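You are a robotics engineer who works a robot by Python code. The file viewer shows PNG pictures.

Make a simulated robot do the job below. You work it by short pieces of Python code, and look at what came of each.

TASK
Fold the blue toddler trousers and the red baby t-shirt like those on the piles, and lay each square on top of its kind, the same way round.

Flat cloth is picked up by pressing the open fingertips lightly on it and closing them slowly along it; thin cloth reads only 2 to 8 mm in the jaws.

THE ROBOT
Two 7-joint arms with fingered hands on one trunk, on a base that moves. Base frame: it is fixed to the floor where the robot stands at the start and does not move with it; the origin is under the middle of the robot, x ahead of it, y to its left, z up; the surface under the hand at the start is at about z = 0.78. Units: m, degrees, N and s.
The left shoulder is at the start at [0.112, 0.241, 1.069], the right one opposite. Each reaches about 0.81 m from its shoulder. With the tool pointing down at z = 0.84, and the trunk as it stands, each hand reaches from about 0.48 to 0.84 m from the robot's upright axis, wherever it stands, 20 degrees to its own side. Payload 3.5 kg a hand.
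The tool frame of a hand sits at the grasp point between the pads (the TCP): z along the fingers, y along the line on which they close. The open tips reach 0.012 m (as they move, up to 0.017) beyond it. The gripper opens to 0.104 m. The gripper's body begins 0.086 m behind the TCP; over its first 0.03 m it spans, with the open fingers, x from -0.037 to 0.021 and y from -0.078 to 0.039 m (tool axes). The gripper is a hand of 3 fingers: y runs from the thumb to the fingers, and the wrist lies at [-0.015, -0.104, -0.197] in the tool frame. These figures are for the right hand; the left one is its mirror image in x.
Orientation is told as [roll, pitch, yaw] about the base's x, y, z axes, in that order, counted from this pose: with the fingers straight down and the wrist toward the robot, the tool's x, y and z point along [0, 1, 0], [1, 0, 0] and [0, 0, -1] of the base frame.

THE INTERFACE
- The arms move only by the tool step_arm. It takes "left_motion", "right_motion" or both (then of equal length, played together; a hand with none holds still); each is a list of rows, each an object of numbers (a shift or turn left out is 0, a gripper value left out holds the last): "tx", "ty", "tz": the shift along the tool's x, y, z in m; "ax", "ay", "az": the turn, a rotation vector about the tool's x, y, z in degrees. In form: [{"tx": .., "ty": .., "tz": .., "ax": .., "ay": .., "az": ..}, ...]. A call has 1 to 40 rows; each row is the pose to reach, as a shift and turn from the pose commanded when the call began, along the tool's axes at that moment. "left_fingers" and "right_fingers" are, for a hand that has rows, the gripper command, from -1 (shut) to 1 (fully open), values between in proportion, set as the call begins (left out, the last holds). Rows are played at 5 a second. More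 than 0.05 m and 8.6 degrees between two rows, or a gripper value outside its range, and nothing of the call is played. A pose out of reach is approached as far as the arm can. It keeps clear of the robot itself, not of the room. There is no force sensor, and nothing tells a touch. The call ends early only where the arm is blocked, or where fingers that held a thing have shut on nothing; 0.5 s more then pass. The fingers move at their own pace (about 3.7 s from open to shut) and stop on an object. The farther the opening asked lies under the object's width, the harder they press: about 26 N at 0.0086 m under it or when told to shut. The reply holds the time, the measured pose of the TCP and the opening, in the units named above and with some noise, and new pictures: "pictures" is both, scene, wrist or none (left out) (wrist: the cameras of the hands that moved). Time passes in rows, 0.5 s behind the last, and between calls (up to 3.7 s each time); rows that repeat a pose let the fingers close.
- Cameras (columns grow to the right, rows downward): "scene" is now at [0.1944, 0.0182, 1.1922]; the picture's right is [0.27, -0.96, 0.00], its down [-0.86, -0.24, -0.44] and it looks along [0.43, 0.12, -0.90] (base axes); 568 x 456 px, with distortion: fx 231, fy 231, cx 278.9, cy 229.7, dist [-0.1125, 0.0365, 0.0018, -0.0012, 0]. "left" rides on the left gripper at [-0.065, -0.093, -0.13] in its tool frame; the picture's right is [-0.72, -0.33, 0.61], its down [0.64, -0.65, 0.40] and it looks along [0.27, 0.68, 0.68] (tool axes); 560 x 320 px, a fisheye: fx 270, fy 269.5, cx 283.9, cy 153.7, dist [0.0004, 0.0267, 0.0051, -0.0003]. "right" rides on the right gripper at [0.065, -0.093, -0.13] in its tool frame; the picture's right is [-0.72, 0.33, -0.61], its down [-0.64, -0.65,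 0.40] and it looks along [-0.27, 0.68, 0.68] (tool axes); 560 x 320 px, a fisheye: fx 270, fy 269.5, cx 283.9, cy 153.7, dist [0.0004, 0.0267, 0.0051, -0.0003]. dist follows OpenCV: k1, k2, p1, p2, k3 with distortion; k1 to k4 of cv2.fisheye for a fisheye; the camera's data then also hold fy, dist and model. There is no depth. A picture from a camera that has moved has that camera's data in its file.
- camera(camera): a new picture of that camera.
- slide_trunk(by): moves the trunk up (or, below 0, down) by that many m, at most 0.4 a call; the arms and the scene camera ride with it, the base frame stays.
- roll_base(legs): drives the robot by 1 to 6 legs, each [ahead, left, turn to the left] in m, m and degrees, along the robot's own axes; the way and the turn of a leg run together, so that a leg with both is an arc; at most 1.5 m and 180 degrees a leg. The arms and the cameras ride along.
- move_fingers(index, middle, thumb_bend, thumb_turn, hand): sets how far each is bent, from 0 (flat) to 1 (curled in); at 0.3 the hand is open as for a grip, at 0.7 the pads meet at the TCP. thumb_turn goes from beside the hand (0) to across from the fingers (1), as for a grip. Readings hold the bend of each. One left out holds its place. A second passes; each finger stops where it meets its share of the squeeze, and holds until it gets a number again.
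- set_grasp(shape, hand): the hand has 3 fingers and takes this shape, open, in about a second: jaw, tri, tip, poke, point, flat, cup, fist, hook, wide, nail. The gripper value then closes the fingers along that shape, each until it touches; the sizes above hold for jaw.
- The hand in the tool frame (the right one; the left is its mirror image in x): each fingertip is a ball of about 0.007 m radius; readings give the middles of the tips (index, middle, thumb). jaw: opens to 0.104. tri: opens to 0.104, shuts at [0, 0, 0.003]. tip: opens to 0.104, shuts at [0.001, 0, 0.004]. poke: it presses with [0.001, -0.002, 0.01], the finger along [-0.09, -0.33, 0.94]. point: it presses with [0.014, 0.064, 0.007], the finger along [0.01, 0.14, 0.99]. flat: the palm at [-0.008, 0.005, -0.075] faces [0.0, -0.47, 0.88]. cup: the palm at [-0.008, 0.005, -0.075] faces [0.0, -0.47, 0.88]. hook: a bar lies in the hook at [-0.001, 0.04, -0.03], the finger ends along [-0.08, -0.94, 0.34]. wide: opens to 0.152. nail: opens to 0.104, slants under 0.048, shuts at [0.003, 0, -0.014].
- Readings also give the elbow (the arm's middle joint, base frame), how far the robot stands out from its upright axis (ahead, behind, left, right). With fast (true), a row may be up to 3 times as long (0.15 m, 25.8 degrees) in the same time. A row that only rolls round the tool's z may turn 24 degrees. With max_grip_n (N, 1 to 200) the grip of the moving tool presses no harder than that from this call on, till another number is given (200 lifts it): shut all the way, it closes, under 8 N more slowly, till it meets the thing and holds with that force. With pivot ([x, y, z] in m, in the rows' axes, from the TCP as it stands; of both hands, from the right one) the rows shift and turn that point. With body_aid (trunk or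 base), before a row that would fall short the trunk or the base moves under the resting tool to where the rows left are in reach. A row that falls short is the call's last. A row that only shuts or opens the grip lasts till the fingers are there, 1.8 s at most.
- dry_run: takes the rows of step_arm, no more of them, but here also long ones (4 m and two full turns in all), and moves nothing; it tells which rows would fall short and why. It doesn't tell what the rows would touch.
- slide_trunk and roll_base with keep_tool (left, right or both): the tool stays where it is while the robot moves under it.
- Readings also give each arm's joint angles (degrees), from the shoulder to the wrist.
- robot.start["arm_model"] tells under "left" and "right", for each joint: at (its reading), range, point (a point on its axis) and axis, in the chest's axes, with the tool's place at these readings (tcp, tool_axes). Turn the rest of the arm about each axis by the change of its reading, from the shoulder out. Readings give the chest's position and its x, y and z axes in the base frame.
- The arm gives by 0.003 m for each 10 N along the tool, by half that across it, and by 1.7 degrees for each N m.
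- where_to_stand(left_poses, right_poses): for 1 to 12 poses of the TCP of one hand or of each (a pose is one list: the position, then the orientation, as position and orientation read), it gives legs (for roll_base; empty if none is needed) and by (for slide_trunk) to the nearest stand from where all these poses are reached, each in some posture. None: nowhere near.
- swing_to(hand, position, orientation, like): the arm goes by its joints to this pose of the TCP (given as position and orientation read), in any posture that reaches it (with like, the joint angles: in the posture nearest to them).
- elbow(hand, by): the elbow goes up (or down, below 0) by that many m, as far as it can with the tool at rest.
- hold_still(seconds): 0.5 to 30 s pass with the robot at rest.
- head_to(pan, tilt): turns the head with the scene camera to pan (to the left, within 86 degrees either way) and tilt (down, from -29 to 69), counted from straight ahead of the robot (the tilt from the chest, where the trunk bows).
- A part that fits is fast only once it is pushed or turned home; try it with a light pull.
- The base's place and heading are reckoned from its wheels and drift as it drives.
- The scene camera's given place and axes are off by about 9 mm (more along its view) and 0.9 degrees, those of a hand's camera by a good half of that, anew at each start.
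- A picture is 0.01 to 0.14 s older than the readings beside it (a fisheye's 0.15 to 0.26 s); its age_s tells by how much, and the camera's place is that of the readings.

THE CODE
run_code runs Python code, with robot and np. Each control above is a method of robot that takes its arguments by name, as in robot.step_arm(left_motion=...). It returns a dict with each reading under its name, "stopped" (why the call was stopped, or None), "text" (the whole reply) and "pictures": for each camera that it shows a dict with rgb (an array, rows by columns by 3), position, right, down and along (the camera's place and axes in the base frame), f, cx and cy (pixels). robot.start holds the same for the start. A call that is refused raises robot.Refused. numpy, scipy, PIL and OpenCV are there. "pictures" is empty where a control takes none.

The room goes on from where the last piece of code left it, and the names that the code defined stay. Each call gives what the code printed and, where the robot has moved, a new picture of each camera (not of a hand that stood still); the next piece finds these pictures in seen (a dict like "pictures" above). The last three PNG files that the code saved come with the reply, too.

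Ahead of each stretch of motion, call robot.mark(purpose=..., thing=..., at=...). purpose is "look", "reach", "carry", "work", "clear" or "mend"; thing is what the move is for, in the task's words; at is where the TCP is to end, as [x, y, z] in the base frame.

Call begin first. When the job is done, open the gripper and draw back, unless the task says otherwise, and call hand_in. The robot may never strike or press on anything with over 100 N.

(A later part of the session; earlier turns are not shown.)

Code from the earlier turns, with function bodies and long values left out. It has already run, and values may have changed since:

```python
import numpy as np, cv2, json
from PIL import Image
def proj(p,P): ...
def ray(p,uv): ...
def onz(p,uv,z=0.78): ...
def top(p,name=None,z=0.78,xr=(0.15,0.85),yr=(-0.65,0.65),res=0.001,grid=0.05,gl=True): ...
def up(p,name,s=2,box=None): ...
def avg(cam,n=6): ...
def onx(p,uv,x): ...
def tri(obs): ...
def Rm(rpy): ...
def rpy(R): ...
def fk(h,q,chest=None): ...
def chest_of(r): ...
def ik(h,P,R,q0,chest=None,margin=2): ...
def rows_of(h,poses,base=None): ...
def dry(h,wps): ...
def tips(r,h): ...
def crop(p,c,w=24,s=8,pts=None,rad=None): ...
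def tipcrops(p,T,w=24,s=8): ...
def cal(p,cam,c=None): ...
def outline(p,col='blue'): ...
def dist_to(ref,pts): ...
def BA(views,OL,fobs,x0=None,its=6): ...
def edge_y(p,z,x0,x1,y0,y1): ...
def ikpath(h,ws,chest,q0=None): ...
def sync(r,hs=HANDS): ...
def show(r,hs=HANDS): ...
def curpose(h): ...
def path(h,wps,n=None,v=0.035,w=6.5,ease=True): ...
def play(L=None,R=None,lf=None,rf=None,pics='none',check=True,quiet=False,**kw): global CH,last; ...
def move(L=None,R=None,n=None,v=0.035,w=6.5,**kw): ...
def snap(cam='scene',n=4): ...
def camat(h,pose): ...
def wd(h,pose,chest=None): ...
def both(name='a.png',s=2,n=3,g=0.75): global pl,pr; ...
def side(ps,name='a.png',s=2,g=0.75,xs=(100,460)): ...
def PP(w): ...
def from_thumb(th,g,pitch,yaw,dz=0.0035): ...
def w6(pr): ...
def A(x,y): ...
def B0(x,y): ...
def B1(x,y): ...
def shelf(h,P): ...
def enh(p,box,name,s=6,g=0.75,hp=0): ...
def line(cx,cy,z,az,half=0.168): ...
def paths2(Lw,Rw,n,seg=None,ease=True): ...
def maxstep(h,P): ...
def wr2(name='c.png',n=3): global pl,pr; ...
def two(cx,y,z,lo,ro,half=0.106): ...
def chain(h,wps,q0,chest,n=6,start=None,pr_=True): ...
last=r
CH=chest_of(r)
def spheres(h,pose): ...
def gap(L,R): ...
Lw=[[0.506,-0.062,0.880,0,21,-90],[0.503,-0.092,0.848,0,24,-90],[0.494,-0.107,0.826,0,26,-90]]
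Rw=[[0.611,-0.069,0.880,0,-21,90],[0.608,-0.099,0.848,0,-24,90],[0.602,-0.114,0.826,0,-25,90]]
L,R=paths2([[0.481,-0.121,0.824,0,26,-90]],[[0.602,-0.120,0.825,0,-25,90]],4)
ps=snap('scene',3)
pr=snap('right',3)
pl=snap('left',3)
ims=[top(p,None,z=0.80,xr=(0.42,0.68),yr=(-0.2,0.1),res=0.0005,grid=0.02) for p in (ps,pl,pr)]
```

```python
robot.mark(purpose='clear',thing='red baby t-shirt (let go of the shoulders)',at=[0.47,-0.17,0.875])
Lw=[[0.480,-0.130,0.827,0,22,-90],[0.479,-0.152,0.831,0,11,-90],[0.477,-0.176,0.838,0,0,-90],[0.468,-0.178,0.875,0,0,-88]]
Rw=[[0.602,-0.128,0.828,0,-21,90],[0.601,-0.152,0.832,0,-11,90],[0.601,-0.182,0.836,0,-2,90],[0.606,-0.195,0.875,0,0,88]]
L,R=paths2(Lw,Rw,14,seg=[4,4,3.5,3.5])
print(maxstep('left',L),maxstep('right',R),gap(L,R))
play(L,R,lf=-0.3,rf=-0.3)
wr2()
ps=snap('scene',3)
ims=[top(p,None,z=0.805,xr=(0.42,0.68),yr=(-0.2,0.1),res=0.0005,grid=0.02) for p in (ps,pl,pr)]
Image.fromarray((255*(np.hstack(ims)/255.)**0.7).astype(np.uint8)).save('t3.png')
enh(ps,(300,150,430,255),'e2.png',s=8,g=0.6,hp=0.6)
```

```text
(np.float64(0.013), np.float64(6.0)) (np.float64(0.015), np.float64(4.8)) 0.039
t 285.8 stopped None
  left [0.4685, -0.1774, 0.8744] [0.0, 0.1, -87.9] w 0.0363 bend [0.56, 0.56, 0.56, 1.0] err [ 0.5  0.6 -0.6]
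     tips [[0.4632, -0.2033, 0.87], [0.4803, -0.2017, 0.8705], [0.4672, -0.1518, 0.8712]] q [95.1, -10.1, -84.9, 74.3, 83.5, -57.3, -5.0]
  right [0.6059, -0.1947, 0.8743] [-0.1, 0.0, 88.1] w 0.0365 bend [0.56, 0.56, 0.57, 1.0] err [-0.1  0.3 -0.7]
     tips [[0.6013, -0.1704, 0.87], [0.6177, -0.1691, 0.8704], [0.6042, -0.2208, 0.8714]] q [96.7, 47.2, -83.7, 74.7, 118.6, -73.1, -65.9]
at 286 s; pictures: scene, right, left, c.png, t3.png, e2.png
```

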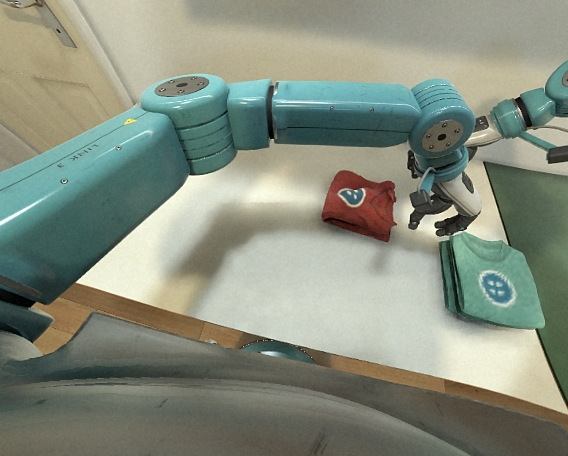

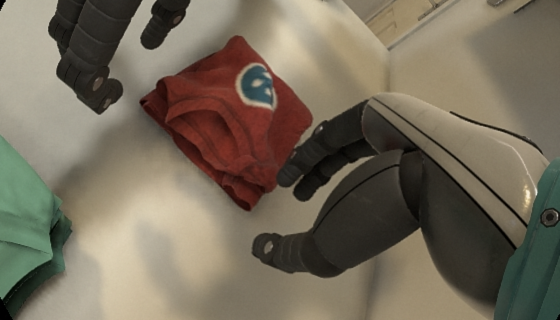

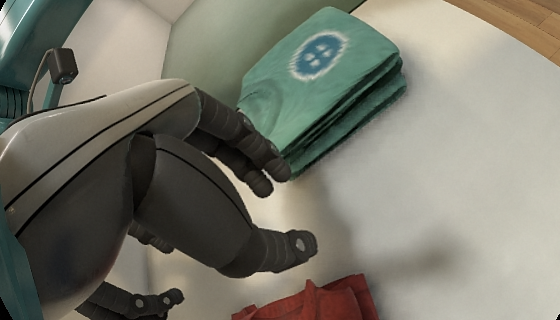

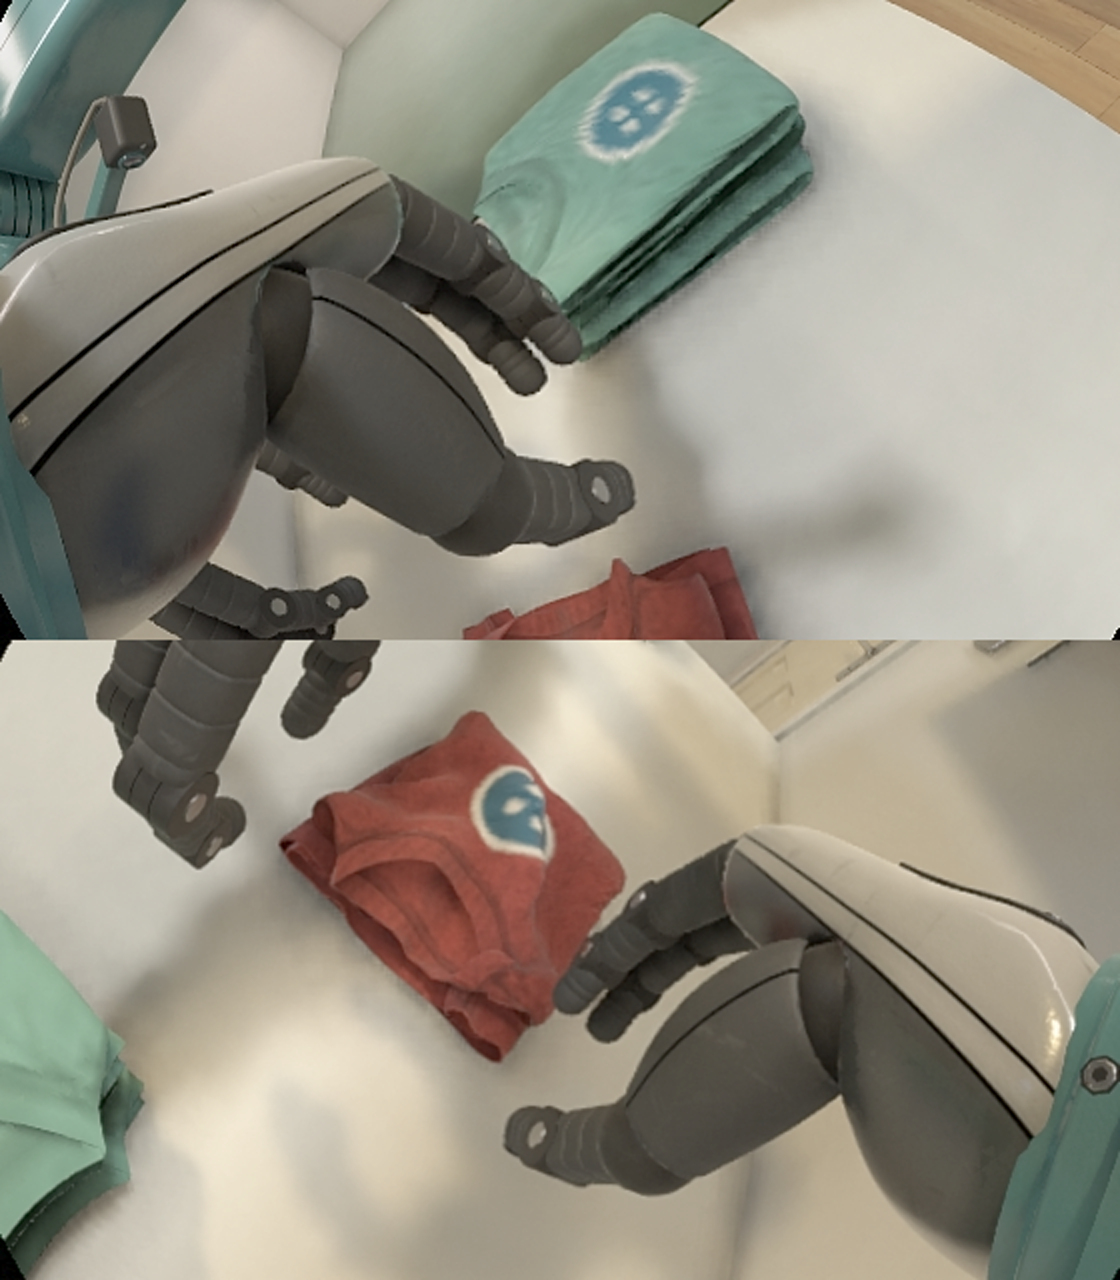

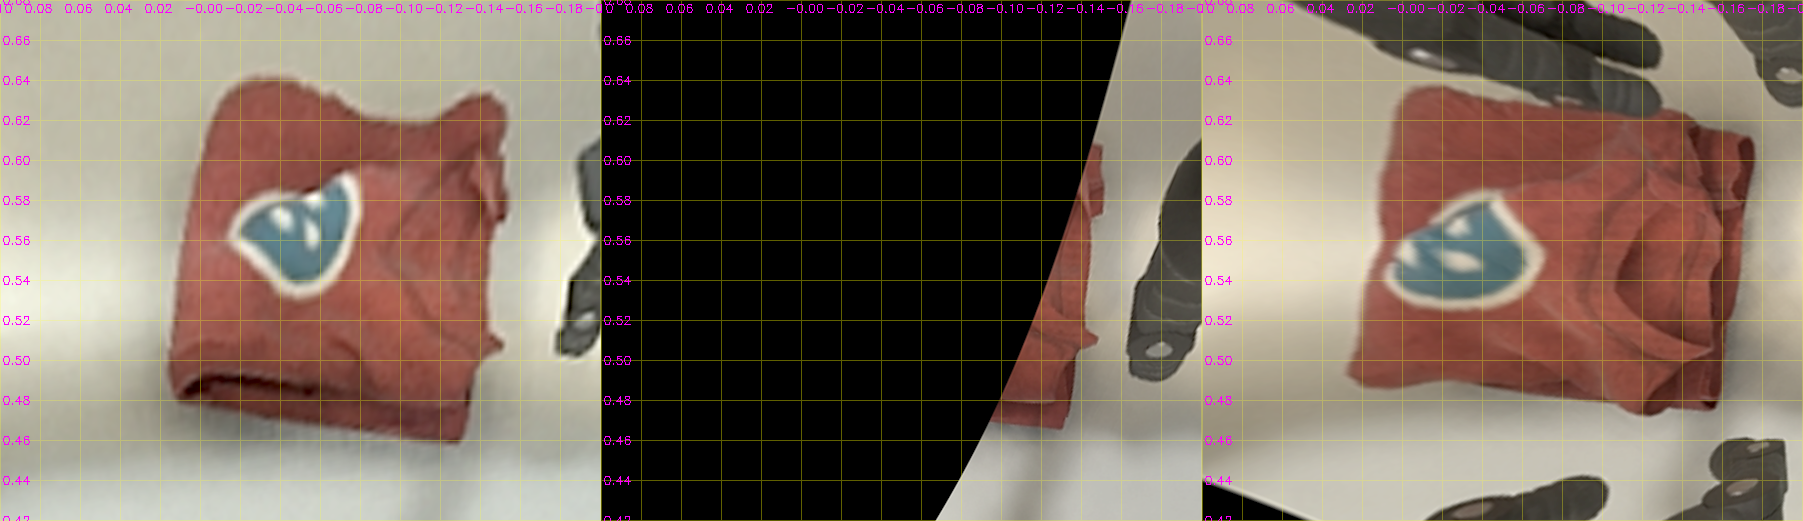

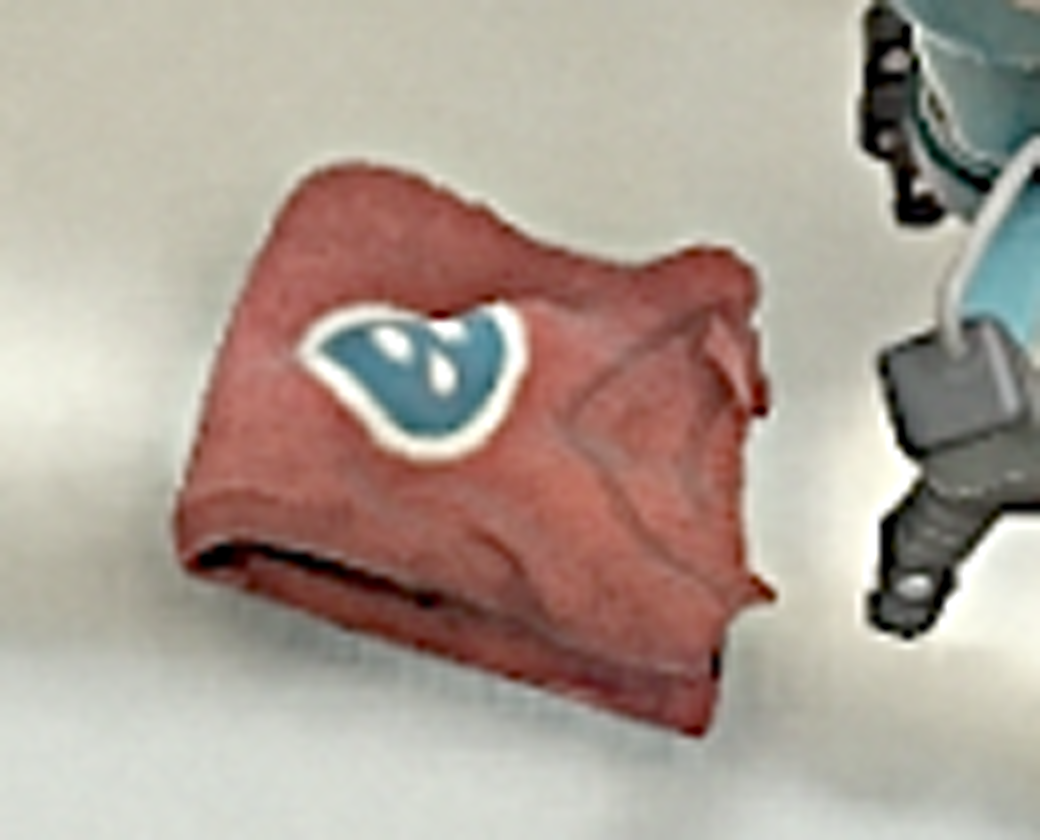

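```python
pr=snap('right',6);ps=snap('scene',6)
a=enh(pr,(130,25,330,220),'e.png',s=6,g=0.6,hp=0.6)
b=enh(ps,(310,160,410,250),'e2.png',s=11,g=0.6,hp=0.6)
```

```text
at 286 s; pictures: e.png, e2.png
```

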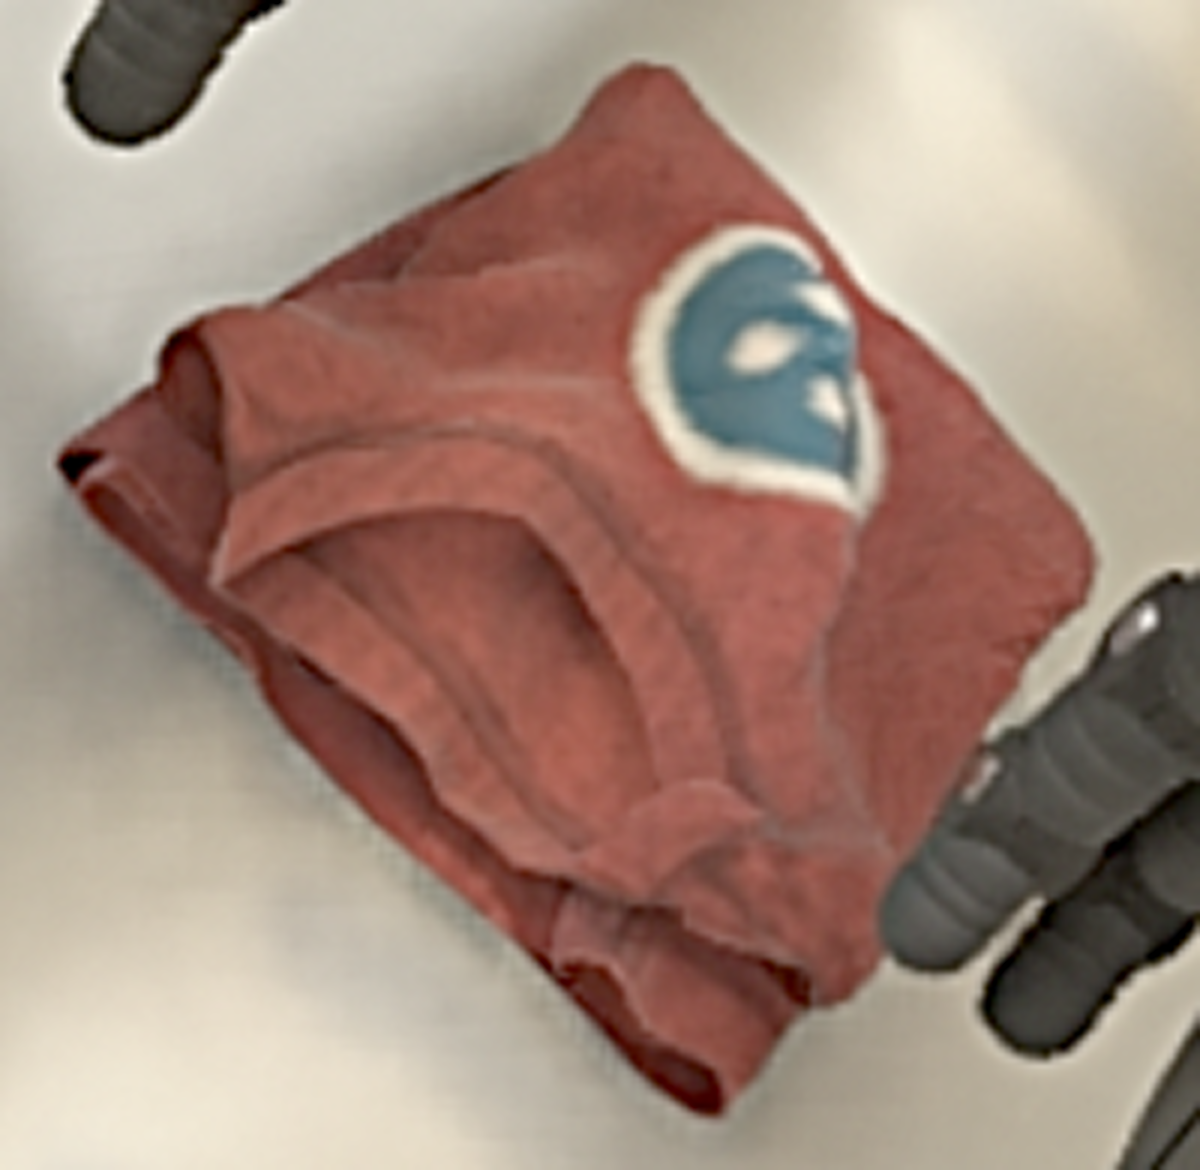

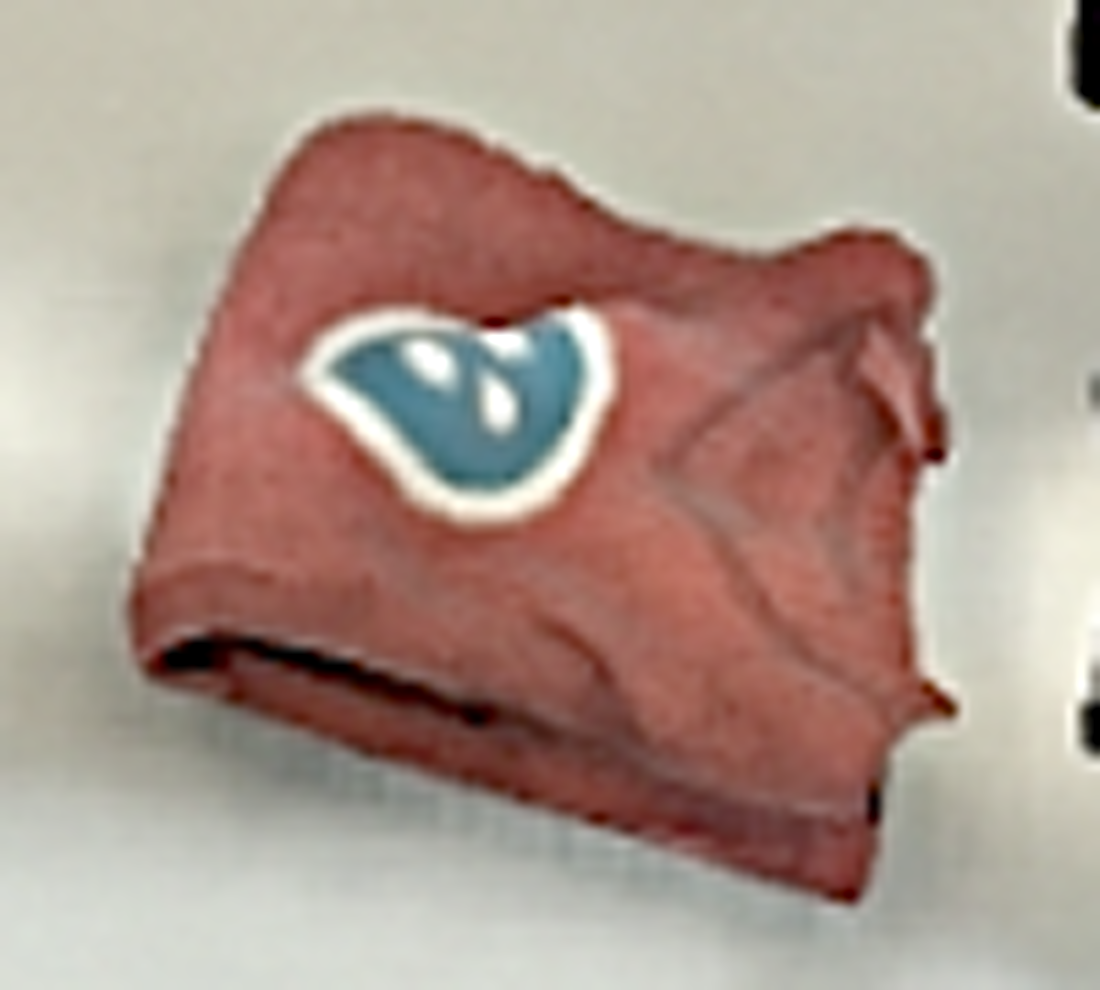

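```python
def R_(u,v): return (130+(u+0.5)/6-0.5,25+(v+0.5)/6-0.5)
def S_(u,v): return (310+(u+0.5)/11-0.5,160+(v+0.5)/11-0.5)
F={'dotA':((762,348),(497,400)),'dotB':((828,400),(505,343)),'dotC':((820,298),(428,362)),'neck near':((215,582),(958,712)),'front collar':((555,445),(665,470)),'hem near':((58,462),(860,900)),'far flap':((560,975),(938,460)),'neck far':((760,818),(875,325)),'fold near':((650,65),(135,620)),'sh near':((205,320),(865,815)),'sh far':((830,1000),(930,275))}
for k,(a,b) in F.items():
    X,e=tri([(pr,R_(*a)),(ps,S_(*b))]);print(k,X.round(3),e)
print('hem far',onz(pr,R_(722,1112),0.787).round(3),'hem mid',onz(pr,R_(400,845),0.785).round(3),'hem near',onz(pr,R_(58,462),0.79).round(3))
pl=snap('left',6)
a=top(pl,None,z=0.832,xr=(0.28,0.56),yr=(-0.46,-0.18),res=0.0005,grid=0.02);b=top(ps,None,z=0.832,xr=(0.28,0.56),yr=(-0.46,-0.18),res=0.0005,grid=0.02);c=top(pr,None,z=0.832,xr=(0.28,0.56),yr=(-0.46,-0.18),res=0.0005,grid=0.02)
Image.fromarray(np.hstack([a,b,c])).save('g.png')
```

```text
dotA [ 0.549 -0.051  0.822] [array([0.6, 0. ]), array([0. , 0.3])]
dotB [ 0.564 -0.052  0.823] [array([0.1, 0. ]), array([0., 0.])]
dotC [ 0.551 -0.035  0.828] [array([0.3, 0. ]), array([0. , 0.2])]
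neck near [ 0.506 -0.153  0.804] [array([1.3, 0. ]), array([0.2, 0.5])]
front collar [ 0.537 -0.091  0.815] [array([ 7.6, -0.1]), array([1. , 3.3])]
hem near [ 0.471 -0.141  0.784] [array([1.6, 0. ]), array([0.4, 0.6])]
far flap [ 0.584 -0.16   0.788] [array([ 0.5, -0. ]), array([0.1, 0.2])]
neck far [ 0.593 -0.133  0.817] [array([ 0.6, -0. ]), array([0. , 0.2])]
fold near [0.49  0.015 0.809] [array([-0.5, -0. ]), array([-0.1, -0.3])]
sh near [ 0.475 -0.127  0.814] [array([-2.5, -0.1]), array([-0.5, -1. ])]
sh far [ 0.617 -0.149  0.811] [array([-0.6, -0. ]), array([-0. , -0.2])]
hem far [[ 0.619 -0.162  0.787]] hem mid [[ 0.552 -0.157  0.785]] hem near [[ 0.472 -0.146  0.79 ]]
at 286 s; pictures: g.png
```

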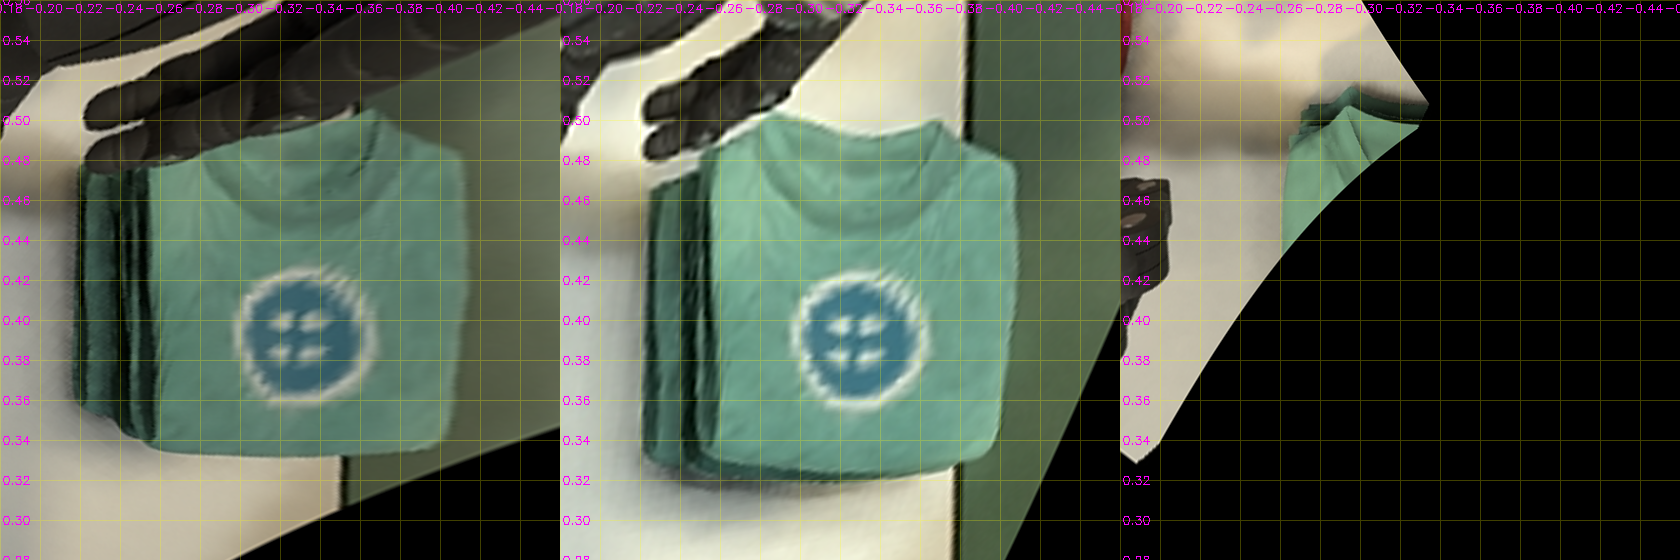

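```python
TH=np.array([0.550,-0.097,0.800]);YAW=-94
pre=w6(from_thumb(TH+[0,0,0.042],0.080,8,YAW));print(np.round(pre,4))
Lw=[[0.452,-0.10,0.905,0,0,-86],[0.435,0.06,0.922,0,0,-80],[0.43,0.18,0.92,0,0,-74]]
Rw=[[0.612,-0.19,0.885,0,0,60],[0.60,-0.165,0.888,0,2,0],[0.565,-0.142,0.875,0,6,-60],pre]
L=path('left',Lw,14);R=path('right',Rw,30);L=L+[L[-1]]*16
print(maxstep('left',L),maxstep('right',R),shelf('left',L),shelf('right',R),gap(L,R))
print(robot.dry_run(left_motion=rows_of('left',L),right_motion=rows_of('right',R))['text'])
rest=[w6(from_thumb(TH,0.08,8,YAW)),w6(from_thumb(TH,0.018,36,YAW)),[0.55,-0.08,0.90,0,38,-88],[0.52,-0.12,0.975,0,38,-65],[0.36,-0.33,0.98,0,35,1],[0.44,-0.33,0.85,0,40,1]]
chain('right',[curpose('right')]+Rw+rest,last['right_joint angles'],CH)
```

```text
[  0.5472  -0.137    0.8399   0.       8.     -94.    ]
(np.float64(0.035), np.float64(1.4)) (np.float64(0.006), np.float64(8.1)) 0.081 0.101 0.068
right hand would fall short: row 30 (row 30: joint 6, 7 at its end (1 is at the shoulder); short by 0.002 m and 34.0 degrees; the last pose is in reach with the trunk moved by 0.15 m; with body_aid the robot looks for a place from which the rows are in reach)
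left fingertips at the last pose, as now bent (base frame): [[0.432, 0.154, 0.916], [0.448, 0.16, 0.916], [0.423, 0.206, 0.917]]
right fingertips at the last pose, as now bent (base frame): [[0.551, -0.161, 0.832], [0.534, -0.161, 0.832], [0.549, -0.11, 0.84]]
right [0.606, -0.195, 0.875, 0.0, 0.0, 88.0] q [97.0, 47.0, -84.0, 75.0, 119.0, -73.0, -66.0] e 0.0 0.0 wd 0.496 elb [ 0.36 -0.4   1.07]
right [0.612, -0.19, 0.885, 0.0, 0.0, 60.0] q [100.0, 54.0, -88.0, 90.0, 105.0, -56.0, -29.0] e 0.0 0.0 wd 0.45 elb [ 0.33 -0.43  1.09]
right [0.6, -0.165, 0.888, 0.0, 2.0, 0.0] q [104.0, 50.0, -92.0, 112.0, 58.0, -73.0, 68.0] e 0.0 0.0 wd 0.372 elb [ 0.35 -0.41  1.1 ]
right [0.565, -0.142, 0.875, 0.0, 6.0, -60.0] q [101.0, 32.0, -90.0, 105.0, 64.0, -110.0, 129.0] e 0.0 0.0 wd 0.398 elb [ 0.4  -0.34  1.08]
right [0.547, -0.137, 0.84, 0.0, 8.0, -94.0] q [99.0, 27.0, -93.0, 96.0, 77.0, -113.0, 162.0] e 0.0 0.0 wd 0.431 elb [ 0.41 -0.31  1.07]
right [0.547, -0.137, 0.798, 0.0, 8.0, -94.0] q [95.0, 26.0, -96.0, 94.0, 74.0, -109.0, 162.0] e 0.0 0.0 wd 0.438 elb [ 0.41 -0.31  1.05]
right [0.549, -0.106, 0.798, 0.0, 36.0, -94.0] q [89.0, 39.0, -86.0, 101.0, 78.0, -88.0, 156.0] e 0.0 0.0 wd 0.413 elb [ 0.38 -0.37  1.04]
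right [0.55, -0.08, 0.9, 0.0, 38.0, -88.0] q [99.0, 36.0, -80.0, 101.0, 89.0, -97.0, 152.0] e 0.0 0.0 wd 0.413 elb [ 0.39 -0.36  1.08]
right [0.52, -0.12, 0.975, 0.0, 38.0, -65.0] q [106.0, 43.0, -74.0, 103.0, 97.0, -106.0, 127.0] e 0.0 0.0 wd 0.405 elb [ 0.37 -0.38  1.11]
right [0.36, -0.33, 0.98, 0.0, 35.0, 1.0] q [103.0, 87.0, -67.0, 127.0, 103.0, -107.0, 41.0] e 0.0 0.0 wd 0.313 elb [ 0.17 -0.5   1.11]
right [0.44, -0.33, 0.85, 0.0, 40.0, 1.0] q [89.0, 73.0, -79.0, 109.0, 87.0, -92.0, 34.0] e 0.0 0.0 wd 0.385 elb [ 0.24 -0.48  1.07]
at 286 s; pictures: scene
```

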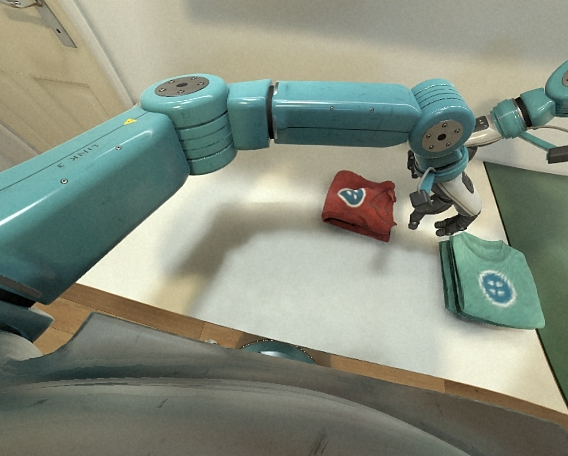

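```python
def tryit(yaw,p0,roll=0):
    pre=w6(from_thumb(TH+[0,0,0.042],0.080,p0+8,yaw))
    Rw=[[0.612,-0.19,0.885,0,0,60],[0.60,-0.165,0.888,0,6,0],[0.565,-0.142,0.875,0,p0+6,-60],pre]
    R=path('right',Rw,28)+[from_thumb(TH+[0,0,0.02],0.08,p0+4,yaw),from_thumb(TH,0.08,p0,yaw),from_thumb(TH,0.04,15,yaw),from_thumb(TH,0.018,36,yaw),PP([0.55,-0.08,0.90,0,38,-88]),PP([0.52,-0.12,0.975,0,38,-65]),PP([0.43,-0.25,0.98,0,36,-25]),PP([0.36,-0.33,0.98,0,35,1]),PP([0.44,-0.33,0.85,0,40,1])]
    print(yaw,p0,robot.dry_run(right_motion=rows_of('right',R))['text'].split('\n')[0])
for yaw,p0 in ((-94,8),(-90,8),(-86,8),(-94,12),(-97,10)):
    tryit(yaw,p0)
```

```text
-94 8 right hand would fall short: row 12, 13, 14, 15, 16, 17, 18, 19, 20, 21, 22, 23, 24, 25, 26, 27, 28, 29, 30, 31, 32, 33, 34, 35, 36 (row 12: the arm would meet the other arm; short by 0.003 m and 5.0 degrees; another posture of the arm reaches the last pose; with body_aid the robot looks for a place from which the rows are in reach)
-90 8 right hand would fall short: row 12, 13, 14, 15, 16, 17, 18, 19, 20, 21, 22, 23, 24, 25, 26, 27, 28, 29, 30, 31, 32, 33, 34, 35 (row 12: the arm would meet the other arm; short by 0.002 m and 3.0 degrees; another posture of the arm reaches the last pose; with body_aid the robot looks for a place from which the rows are in reach)
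-86 8 right hand would fall short: row 13, 14, 15, 16, 17, 18, 19, 20, 21, 22, 23, 24, 25, 26, 27, 28, 29, 30, 31, 32, 33, 34, 35 (row 13: the arm would meet the other arm; short by 0.005 m and 10.0 degrees; another posture of the arm reaches the last pose; with body_aid the robot looks for a place from which the rows are in reach)
-94 12 right hand would fall short: row 12, 13, 14, 15, 16, 17, 18, 19, 20, 21, 22, 23, 24, 25, 26, 27, 28, 29, 30, 31, 32, 33, 34, 35, 36 (row 12: the arm would meet the other arm; short by 0.003 m and 5.0 degrees; another posture of the arm reaches the last pose; with body_aid the robot looks for a place from which the rows are in reach)
-97 10 right hand would fall short: row 12, 13, 14, 15, 16, 17, 18, 19, 20, 21, 22, 23, 24, 25, 26, 27, 28, 29, 30, 31, 32, 33, 34, 35, 36 (row 12: the arm would meet the other arm; short by 0.004 m and 6.0 degrees; another posture of the arm reaches the last pose; with body_aid the robot looks for a place from which the rows are in reach)
at 286 s; pictures: scene
```

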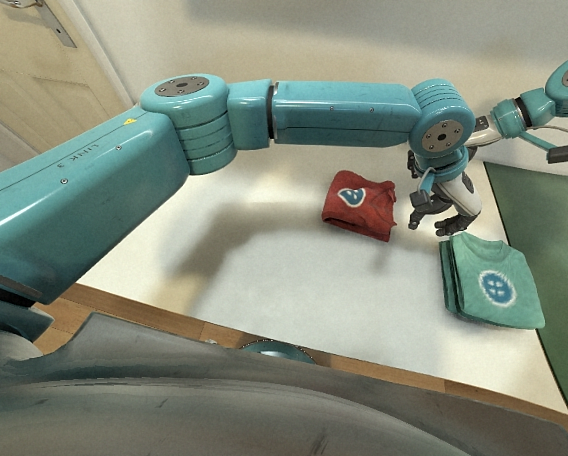

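```python
def tryit(yaw,p0,roll=0):
    pre=w6(from_thumb(TH+[0,0,0.042],0.080,p0+8,yaw))
    Rw=[[0.612,-0.19,0.885,0,0,60],[0.60,-0.165,0.888,0,6,0],[0.565,-0.142,0.875,0,p0+6,-60],pre]
    R=path('right',Rw,28)+[from_thumb(TH+[0,0,0.02],0.08,p0+4,yaw),from_thumb(TH,0.08,p0,yaw),from_thumb(TH,0.04,15,yaw),from_thumb(TH,0.018,36,yaw),PP([0.55,-0.08,0.90,0,38,-88]),PP([0.52,-0.12,0.975,0,38,-65]),PP([0.43,-0.25,0.98,0,36,-25]),PP([0.36,-0.33,0.98,0,35,1]),PP([0.44,-0.33,0.85,0,40,1])]
    L=path('left',Lw,14);L=L+[L[-1]]*(len(R)-14)
    print(yaw,p0,robot.dry_run(left_motion=rows_of('left',L),right_motion=rows_of('right',R))['text'].split('\n')[0])
for yaw,p0 in ((-94,8),(-90,8),(-86,8),(-94,12),(-97,10)):
    tryit(yaw,p0)
```

```text
-94 8 right hand would fall short: row 28, 29, 30, 31, 32, 33 (row 28: joint 7 at its end (1 is at the shoulder); short by 0.001 m and 35.0 degrees; another posture of the arm reaches the last pose; with body_aid the robot looks for a place from which the rows are in reach)
-90 8 every row is in reach
-86 8 every row is in reach
-94 12 right hand would fall short: row 28, 29, 30, 31, 32, 33 (row 28: joint 7 at its end (1 is at the shoulder); short by 0.001 m and 36.0 degrees; another posture of the arm reaches the last pose; with body_aid the robot looks for a place from which the rows are in reach)
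-97 10 right hand would fall short: row 27, 28, 29, 30, 31, 32, 33 (row 27: joint 6, 7 at its end (1 is at the shoulder); short by 0.001 m and 38.0 degrees; another posture of the arm reaches the last pose; with body_aid the robot looks for a place from which the rows are in reach)
at 286 s; pictures: scene
```

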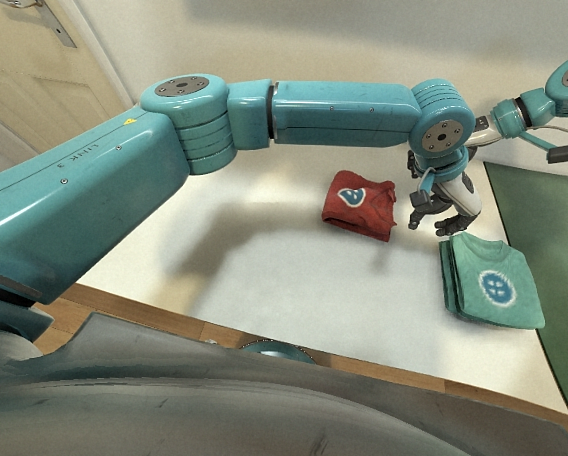

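```python
robot.mark(purpose='reach',thing='red baby t-shirt (folded, at the collar end)',at=[0.547,-0.137,0.798])
pre=w6(from_thumb(TH+[0,0,0.042],0.080,11,-89))
Rw=[[0.612,-0.19,0.885,0,0,60],[0.60,-0.165,0.888,0,4,0],[0.565,-0.142,0.875,0,9,-60],pre]
L=path('left',Lw,14);R=path('right',Rw,29);L=L+[L[-1]]*15
print(maxstep('left',L),maxstep('right',R),gap(L,R))
play(L,R,rf=0.25)
wr2()
ps=snap('scene',3)
ims=[top(p,None,z=0.80,xr=(0.42,0.68),yr=(-0.22,0.08),res=0.0005,grid=0.02) for p in (ps,pl,pr)]
Image.fromarray((255*(np.hstack(ims)/255.)**0.7).astype(np.uint8)).save('t3.png')
```

```text
(np.float64(0.035), np.float64(1.4)) (np.float64(0.007), np.float64(8.2)) 0.068
t 292.1 stopped None
  left [0.4303, 0.1806, 0.92] [0.2, -0.1, -73.8] w 0.0363 bend [0.56, 0.56, 0.56, 1.0] err [0.3 0.6 0. ]
     tips [[0.4315, 0.1542, 0.9156], [0.4477, 0.1599, 0.9162], [0.4228, 0.2051, 0.9168]] q [97.9, 62.6, -79.0, 133.2, 94.7, -59.2, -3.8]
  right [0.5507, -0.1361, 0.8368] [-0.1, 11.0, -89.2] w 0.0638 bend [0.45, 0.46, 0.46, 0.99] err [ 0.   0.8 -1. ]
     tips [[0.5574, -0.1733, 0.8259], [0.5404, -0.174, 0.8256], [0.5494, -0.0957, 0.8416]] q [106.3, 28.1, -102.4, 97.7, 81.8, -103.0, 158.1]
at 292 s; pictures: scene, right, left, c.png, t3.png
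```

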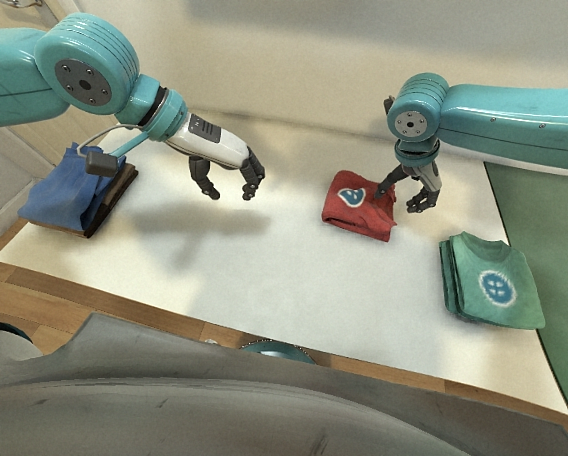

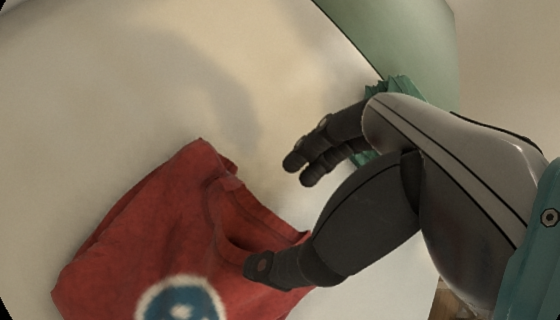

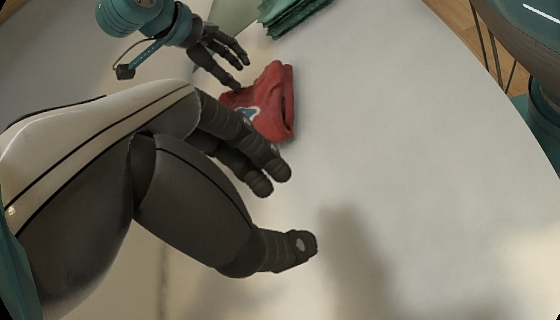

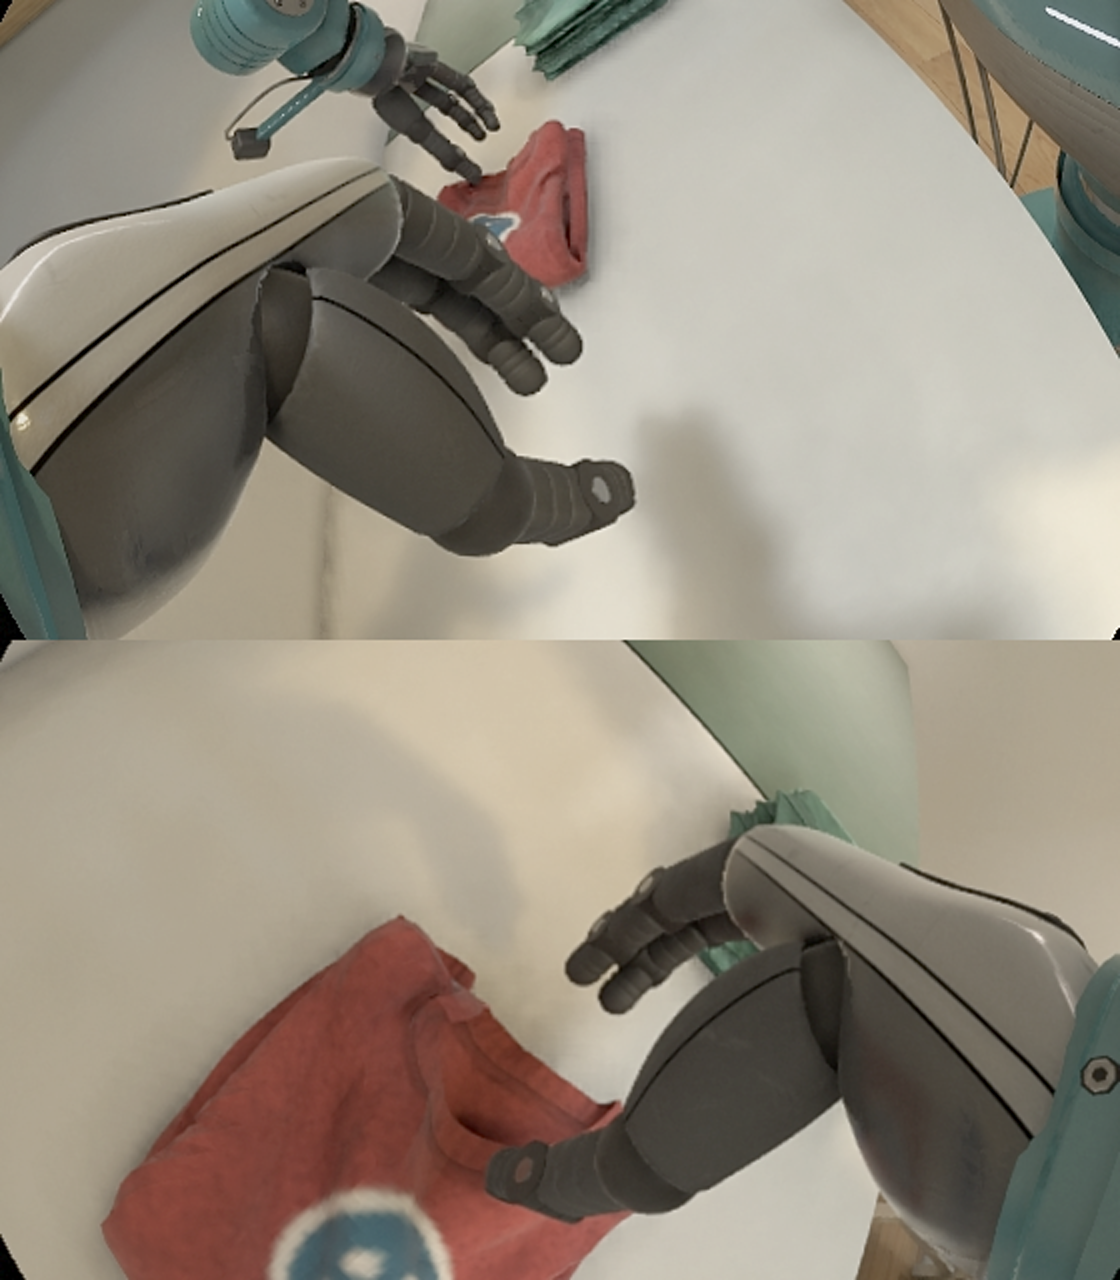

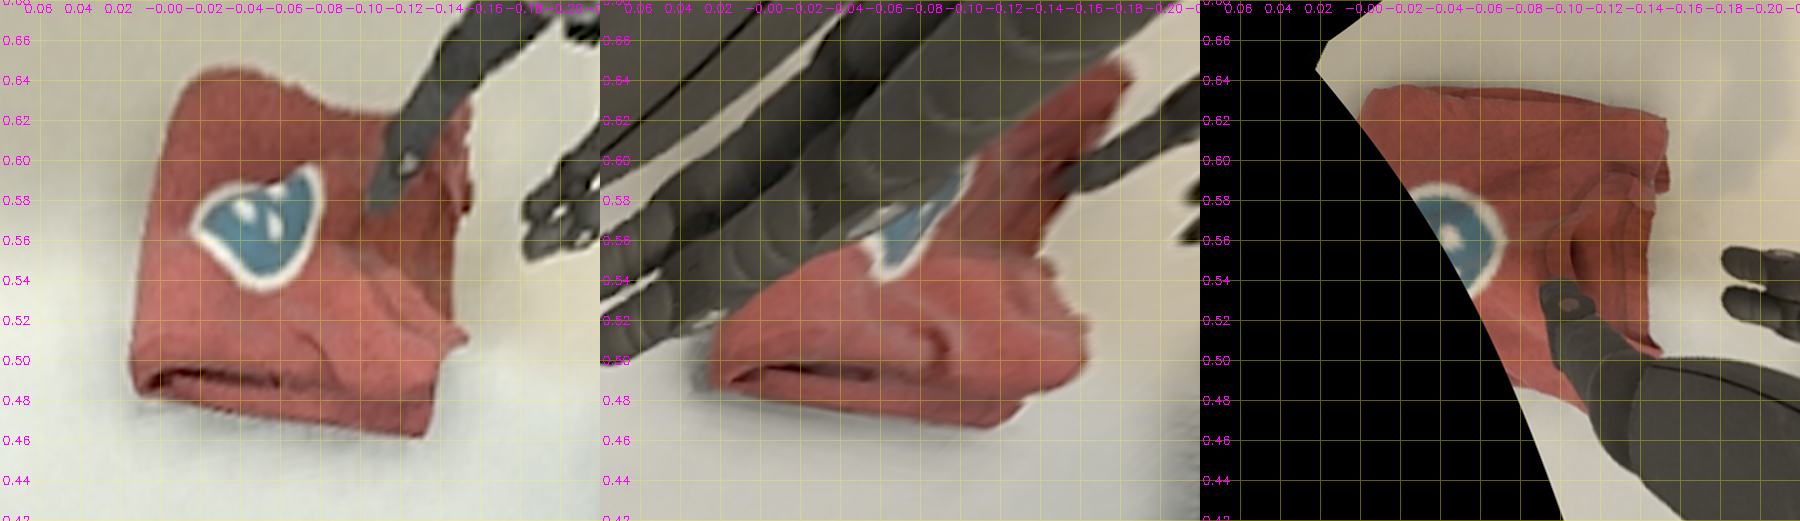

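```python
TH=np.array([0.551,-0.094,0.800]);YAW=-96
R=path('right',[w6(from_thumb(TH,0.080,7.8,YAW))],5)
play(R=R)
R=[]
for k in range(1,13):
    g=max(0.080-0.0056*k,0.019);p=np.degrees(np.arcsin(0.0108/g))
    R.append(from_thumb(TH,g,p,YAW))
R.append(from_thumb(TH+[0,0,0.001],0.019,38,YAW))
print(maxstep('right',R),[round(w6(x)[4]) for x in R])
play(R=R,rf=-1)
pr=snap('right',4);ps=snap('scene',4);pl=snap('left',3)
enh(pr,(80,80,400,320),'e.png',s=4,g=0.6,hp=0.4)
a=enh(ps,(310,140,450,255),None,s=7,g=0.6,hp=0.6);b=enh(pl,(200,20,320,135),None,s=7,g=0.6,hp=0.6)
Image.fromarray(np.hstack([a,b])).save('e2.png')
```

```text
t 293.5 stopped None
  right [0.5465, -0.1332, 0.7974] [-0.2, 7.6, -95.8] w 0.0638 bend [0.45, 0.46, 0.46, 0.99] err [-0.3  0.7 -0.6]
     tips [[0.5488, -0.1715, 0.7887], [0.5319, -0.1703, 0.7885], [0.5499, -0.0927, 0.7998]] q [101.5, 23.9, -104.3, 92.8, 80.4, -103.6, 165.2]
(np.float64(0.003), np.float64(7.9)) [8, 9, 10, 11, 12, 13, 15, 18, 21, 27, 35, 35, 38]
t 296.7 stopped None
  right [0.55, -0.1029, 0.7977] [0.1, 38.2, -95.9] w 0.0 bend [0.69, 0.71, 0.7, 1.0] err [ 0.   0.7 -0.2]
     tips [[0.5568, -0.1042, 0.7917], [0.5387, -0.1022, 0.7923], [0.5509, -0.0911, 0.8021]] q [95.2, 40.1, -94.3, 101.7, 82.5, -80.9, 158.3]
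at 297 s; pictures: scene, right, e.png, e2.png
```

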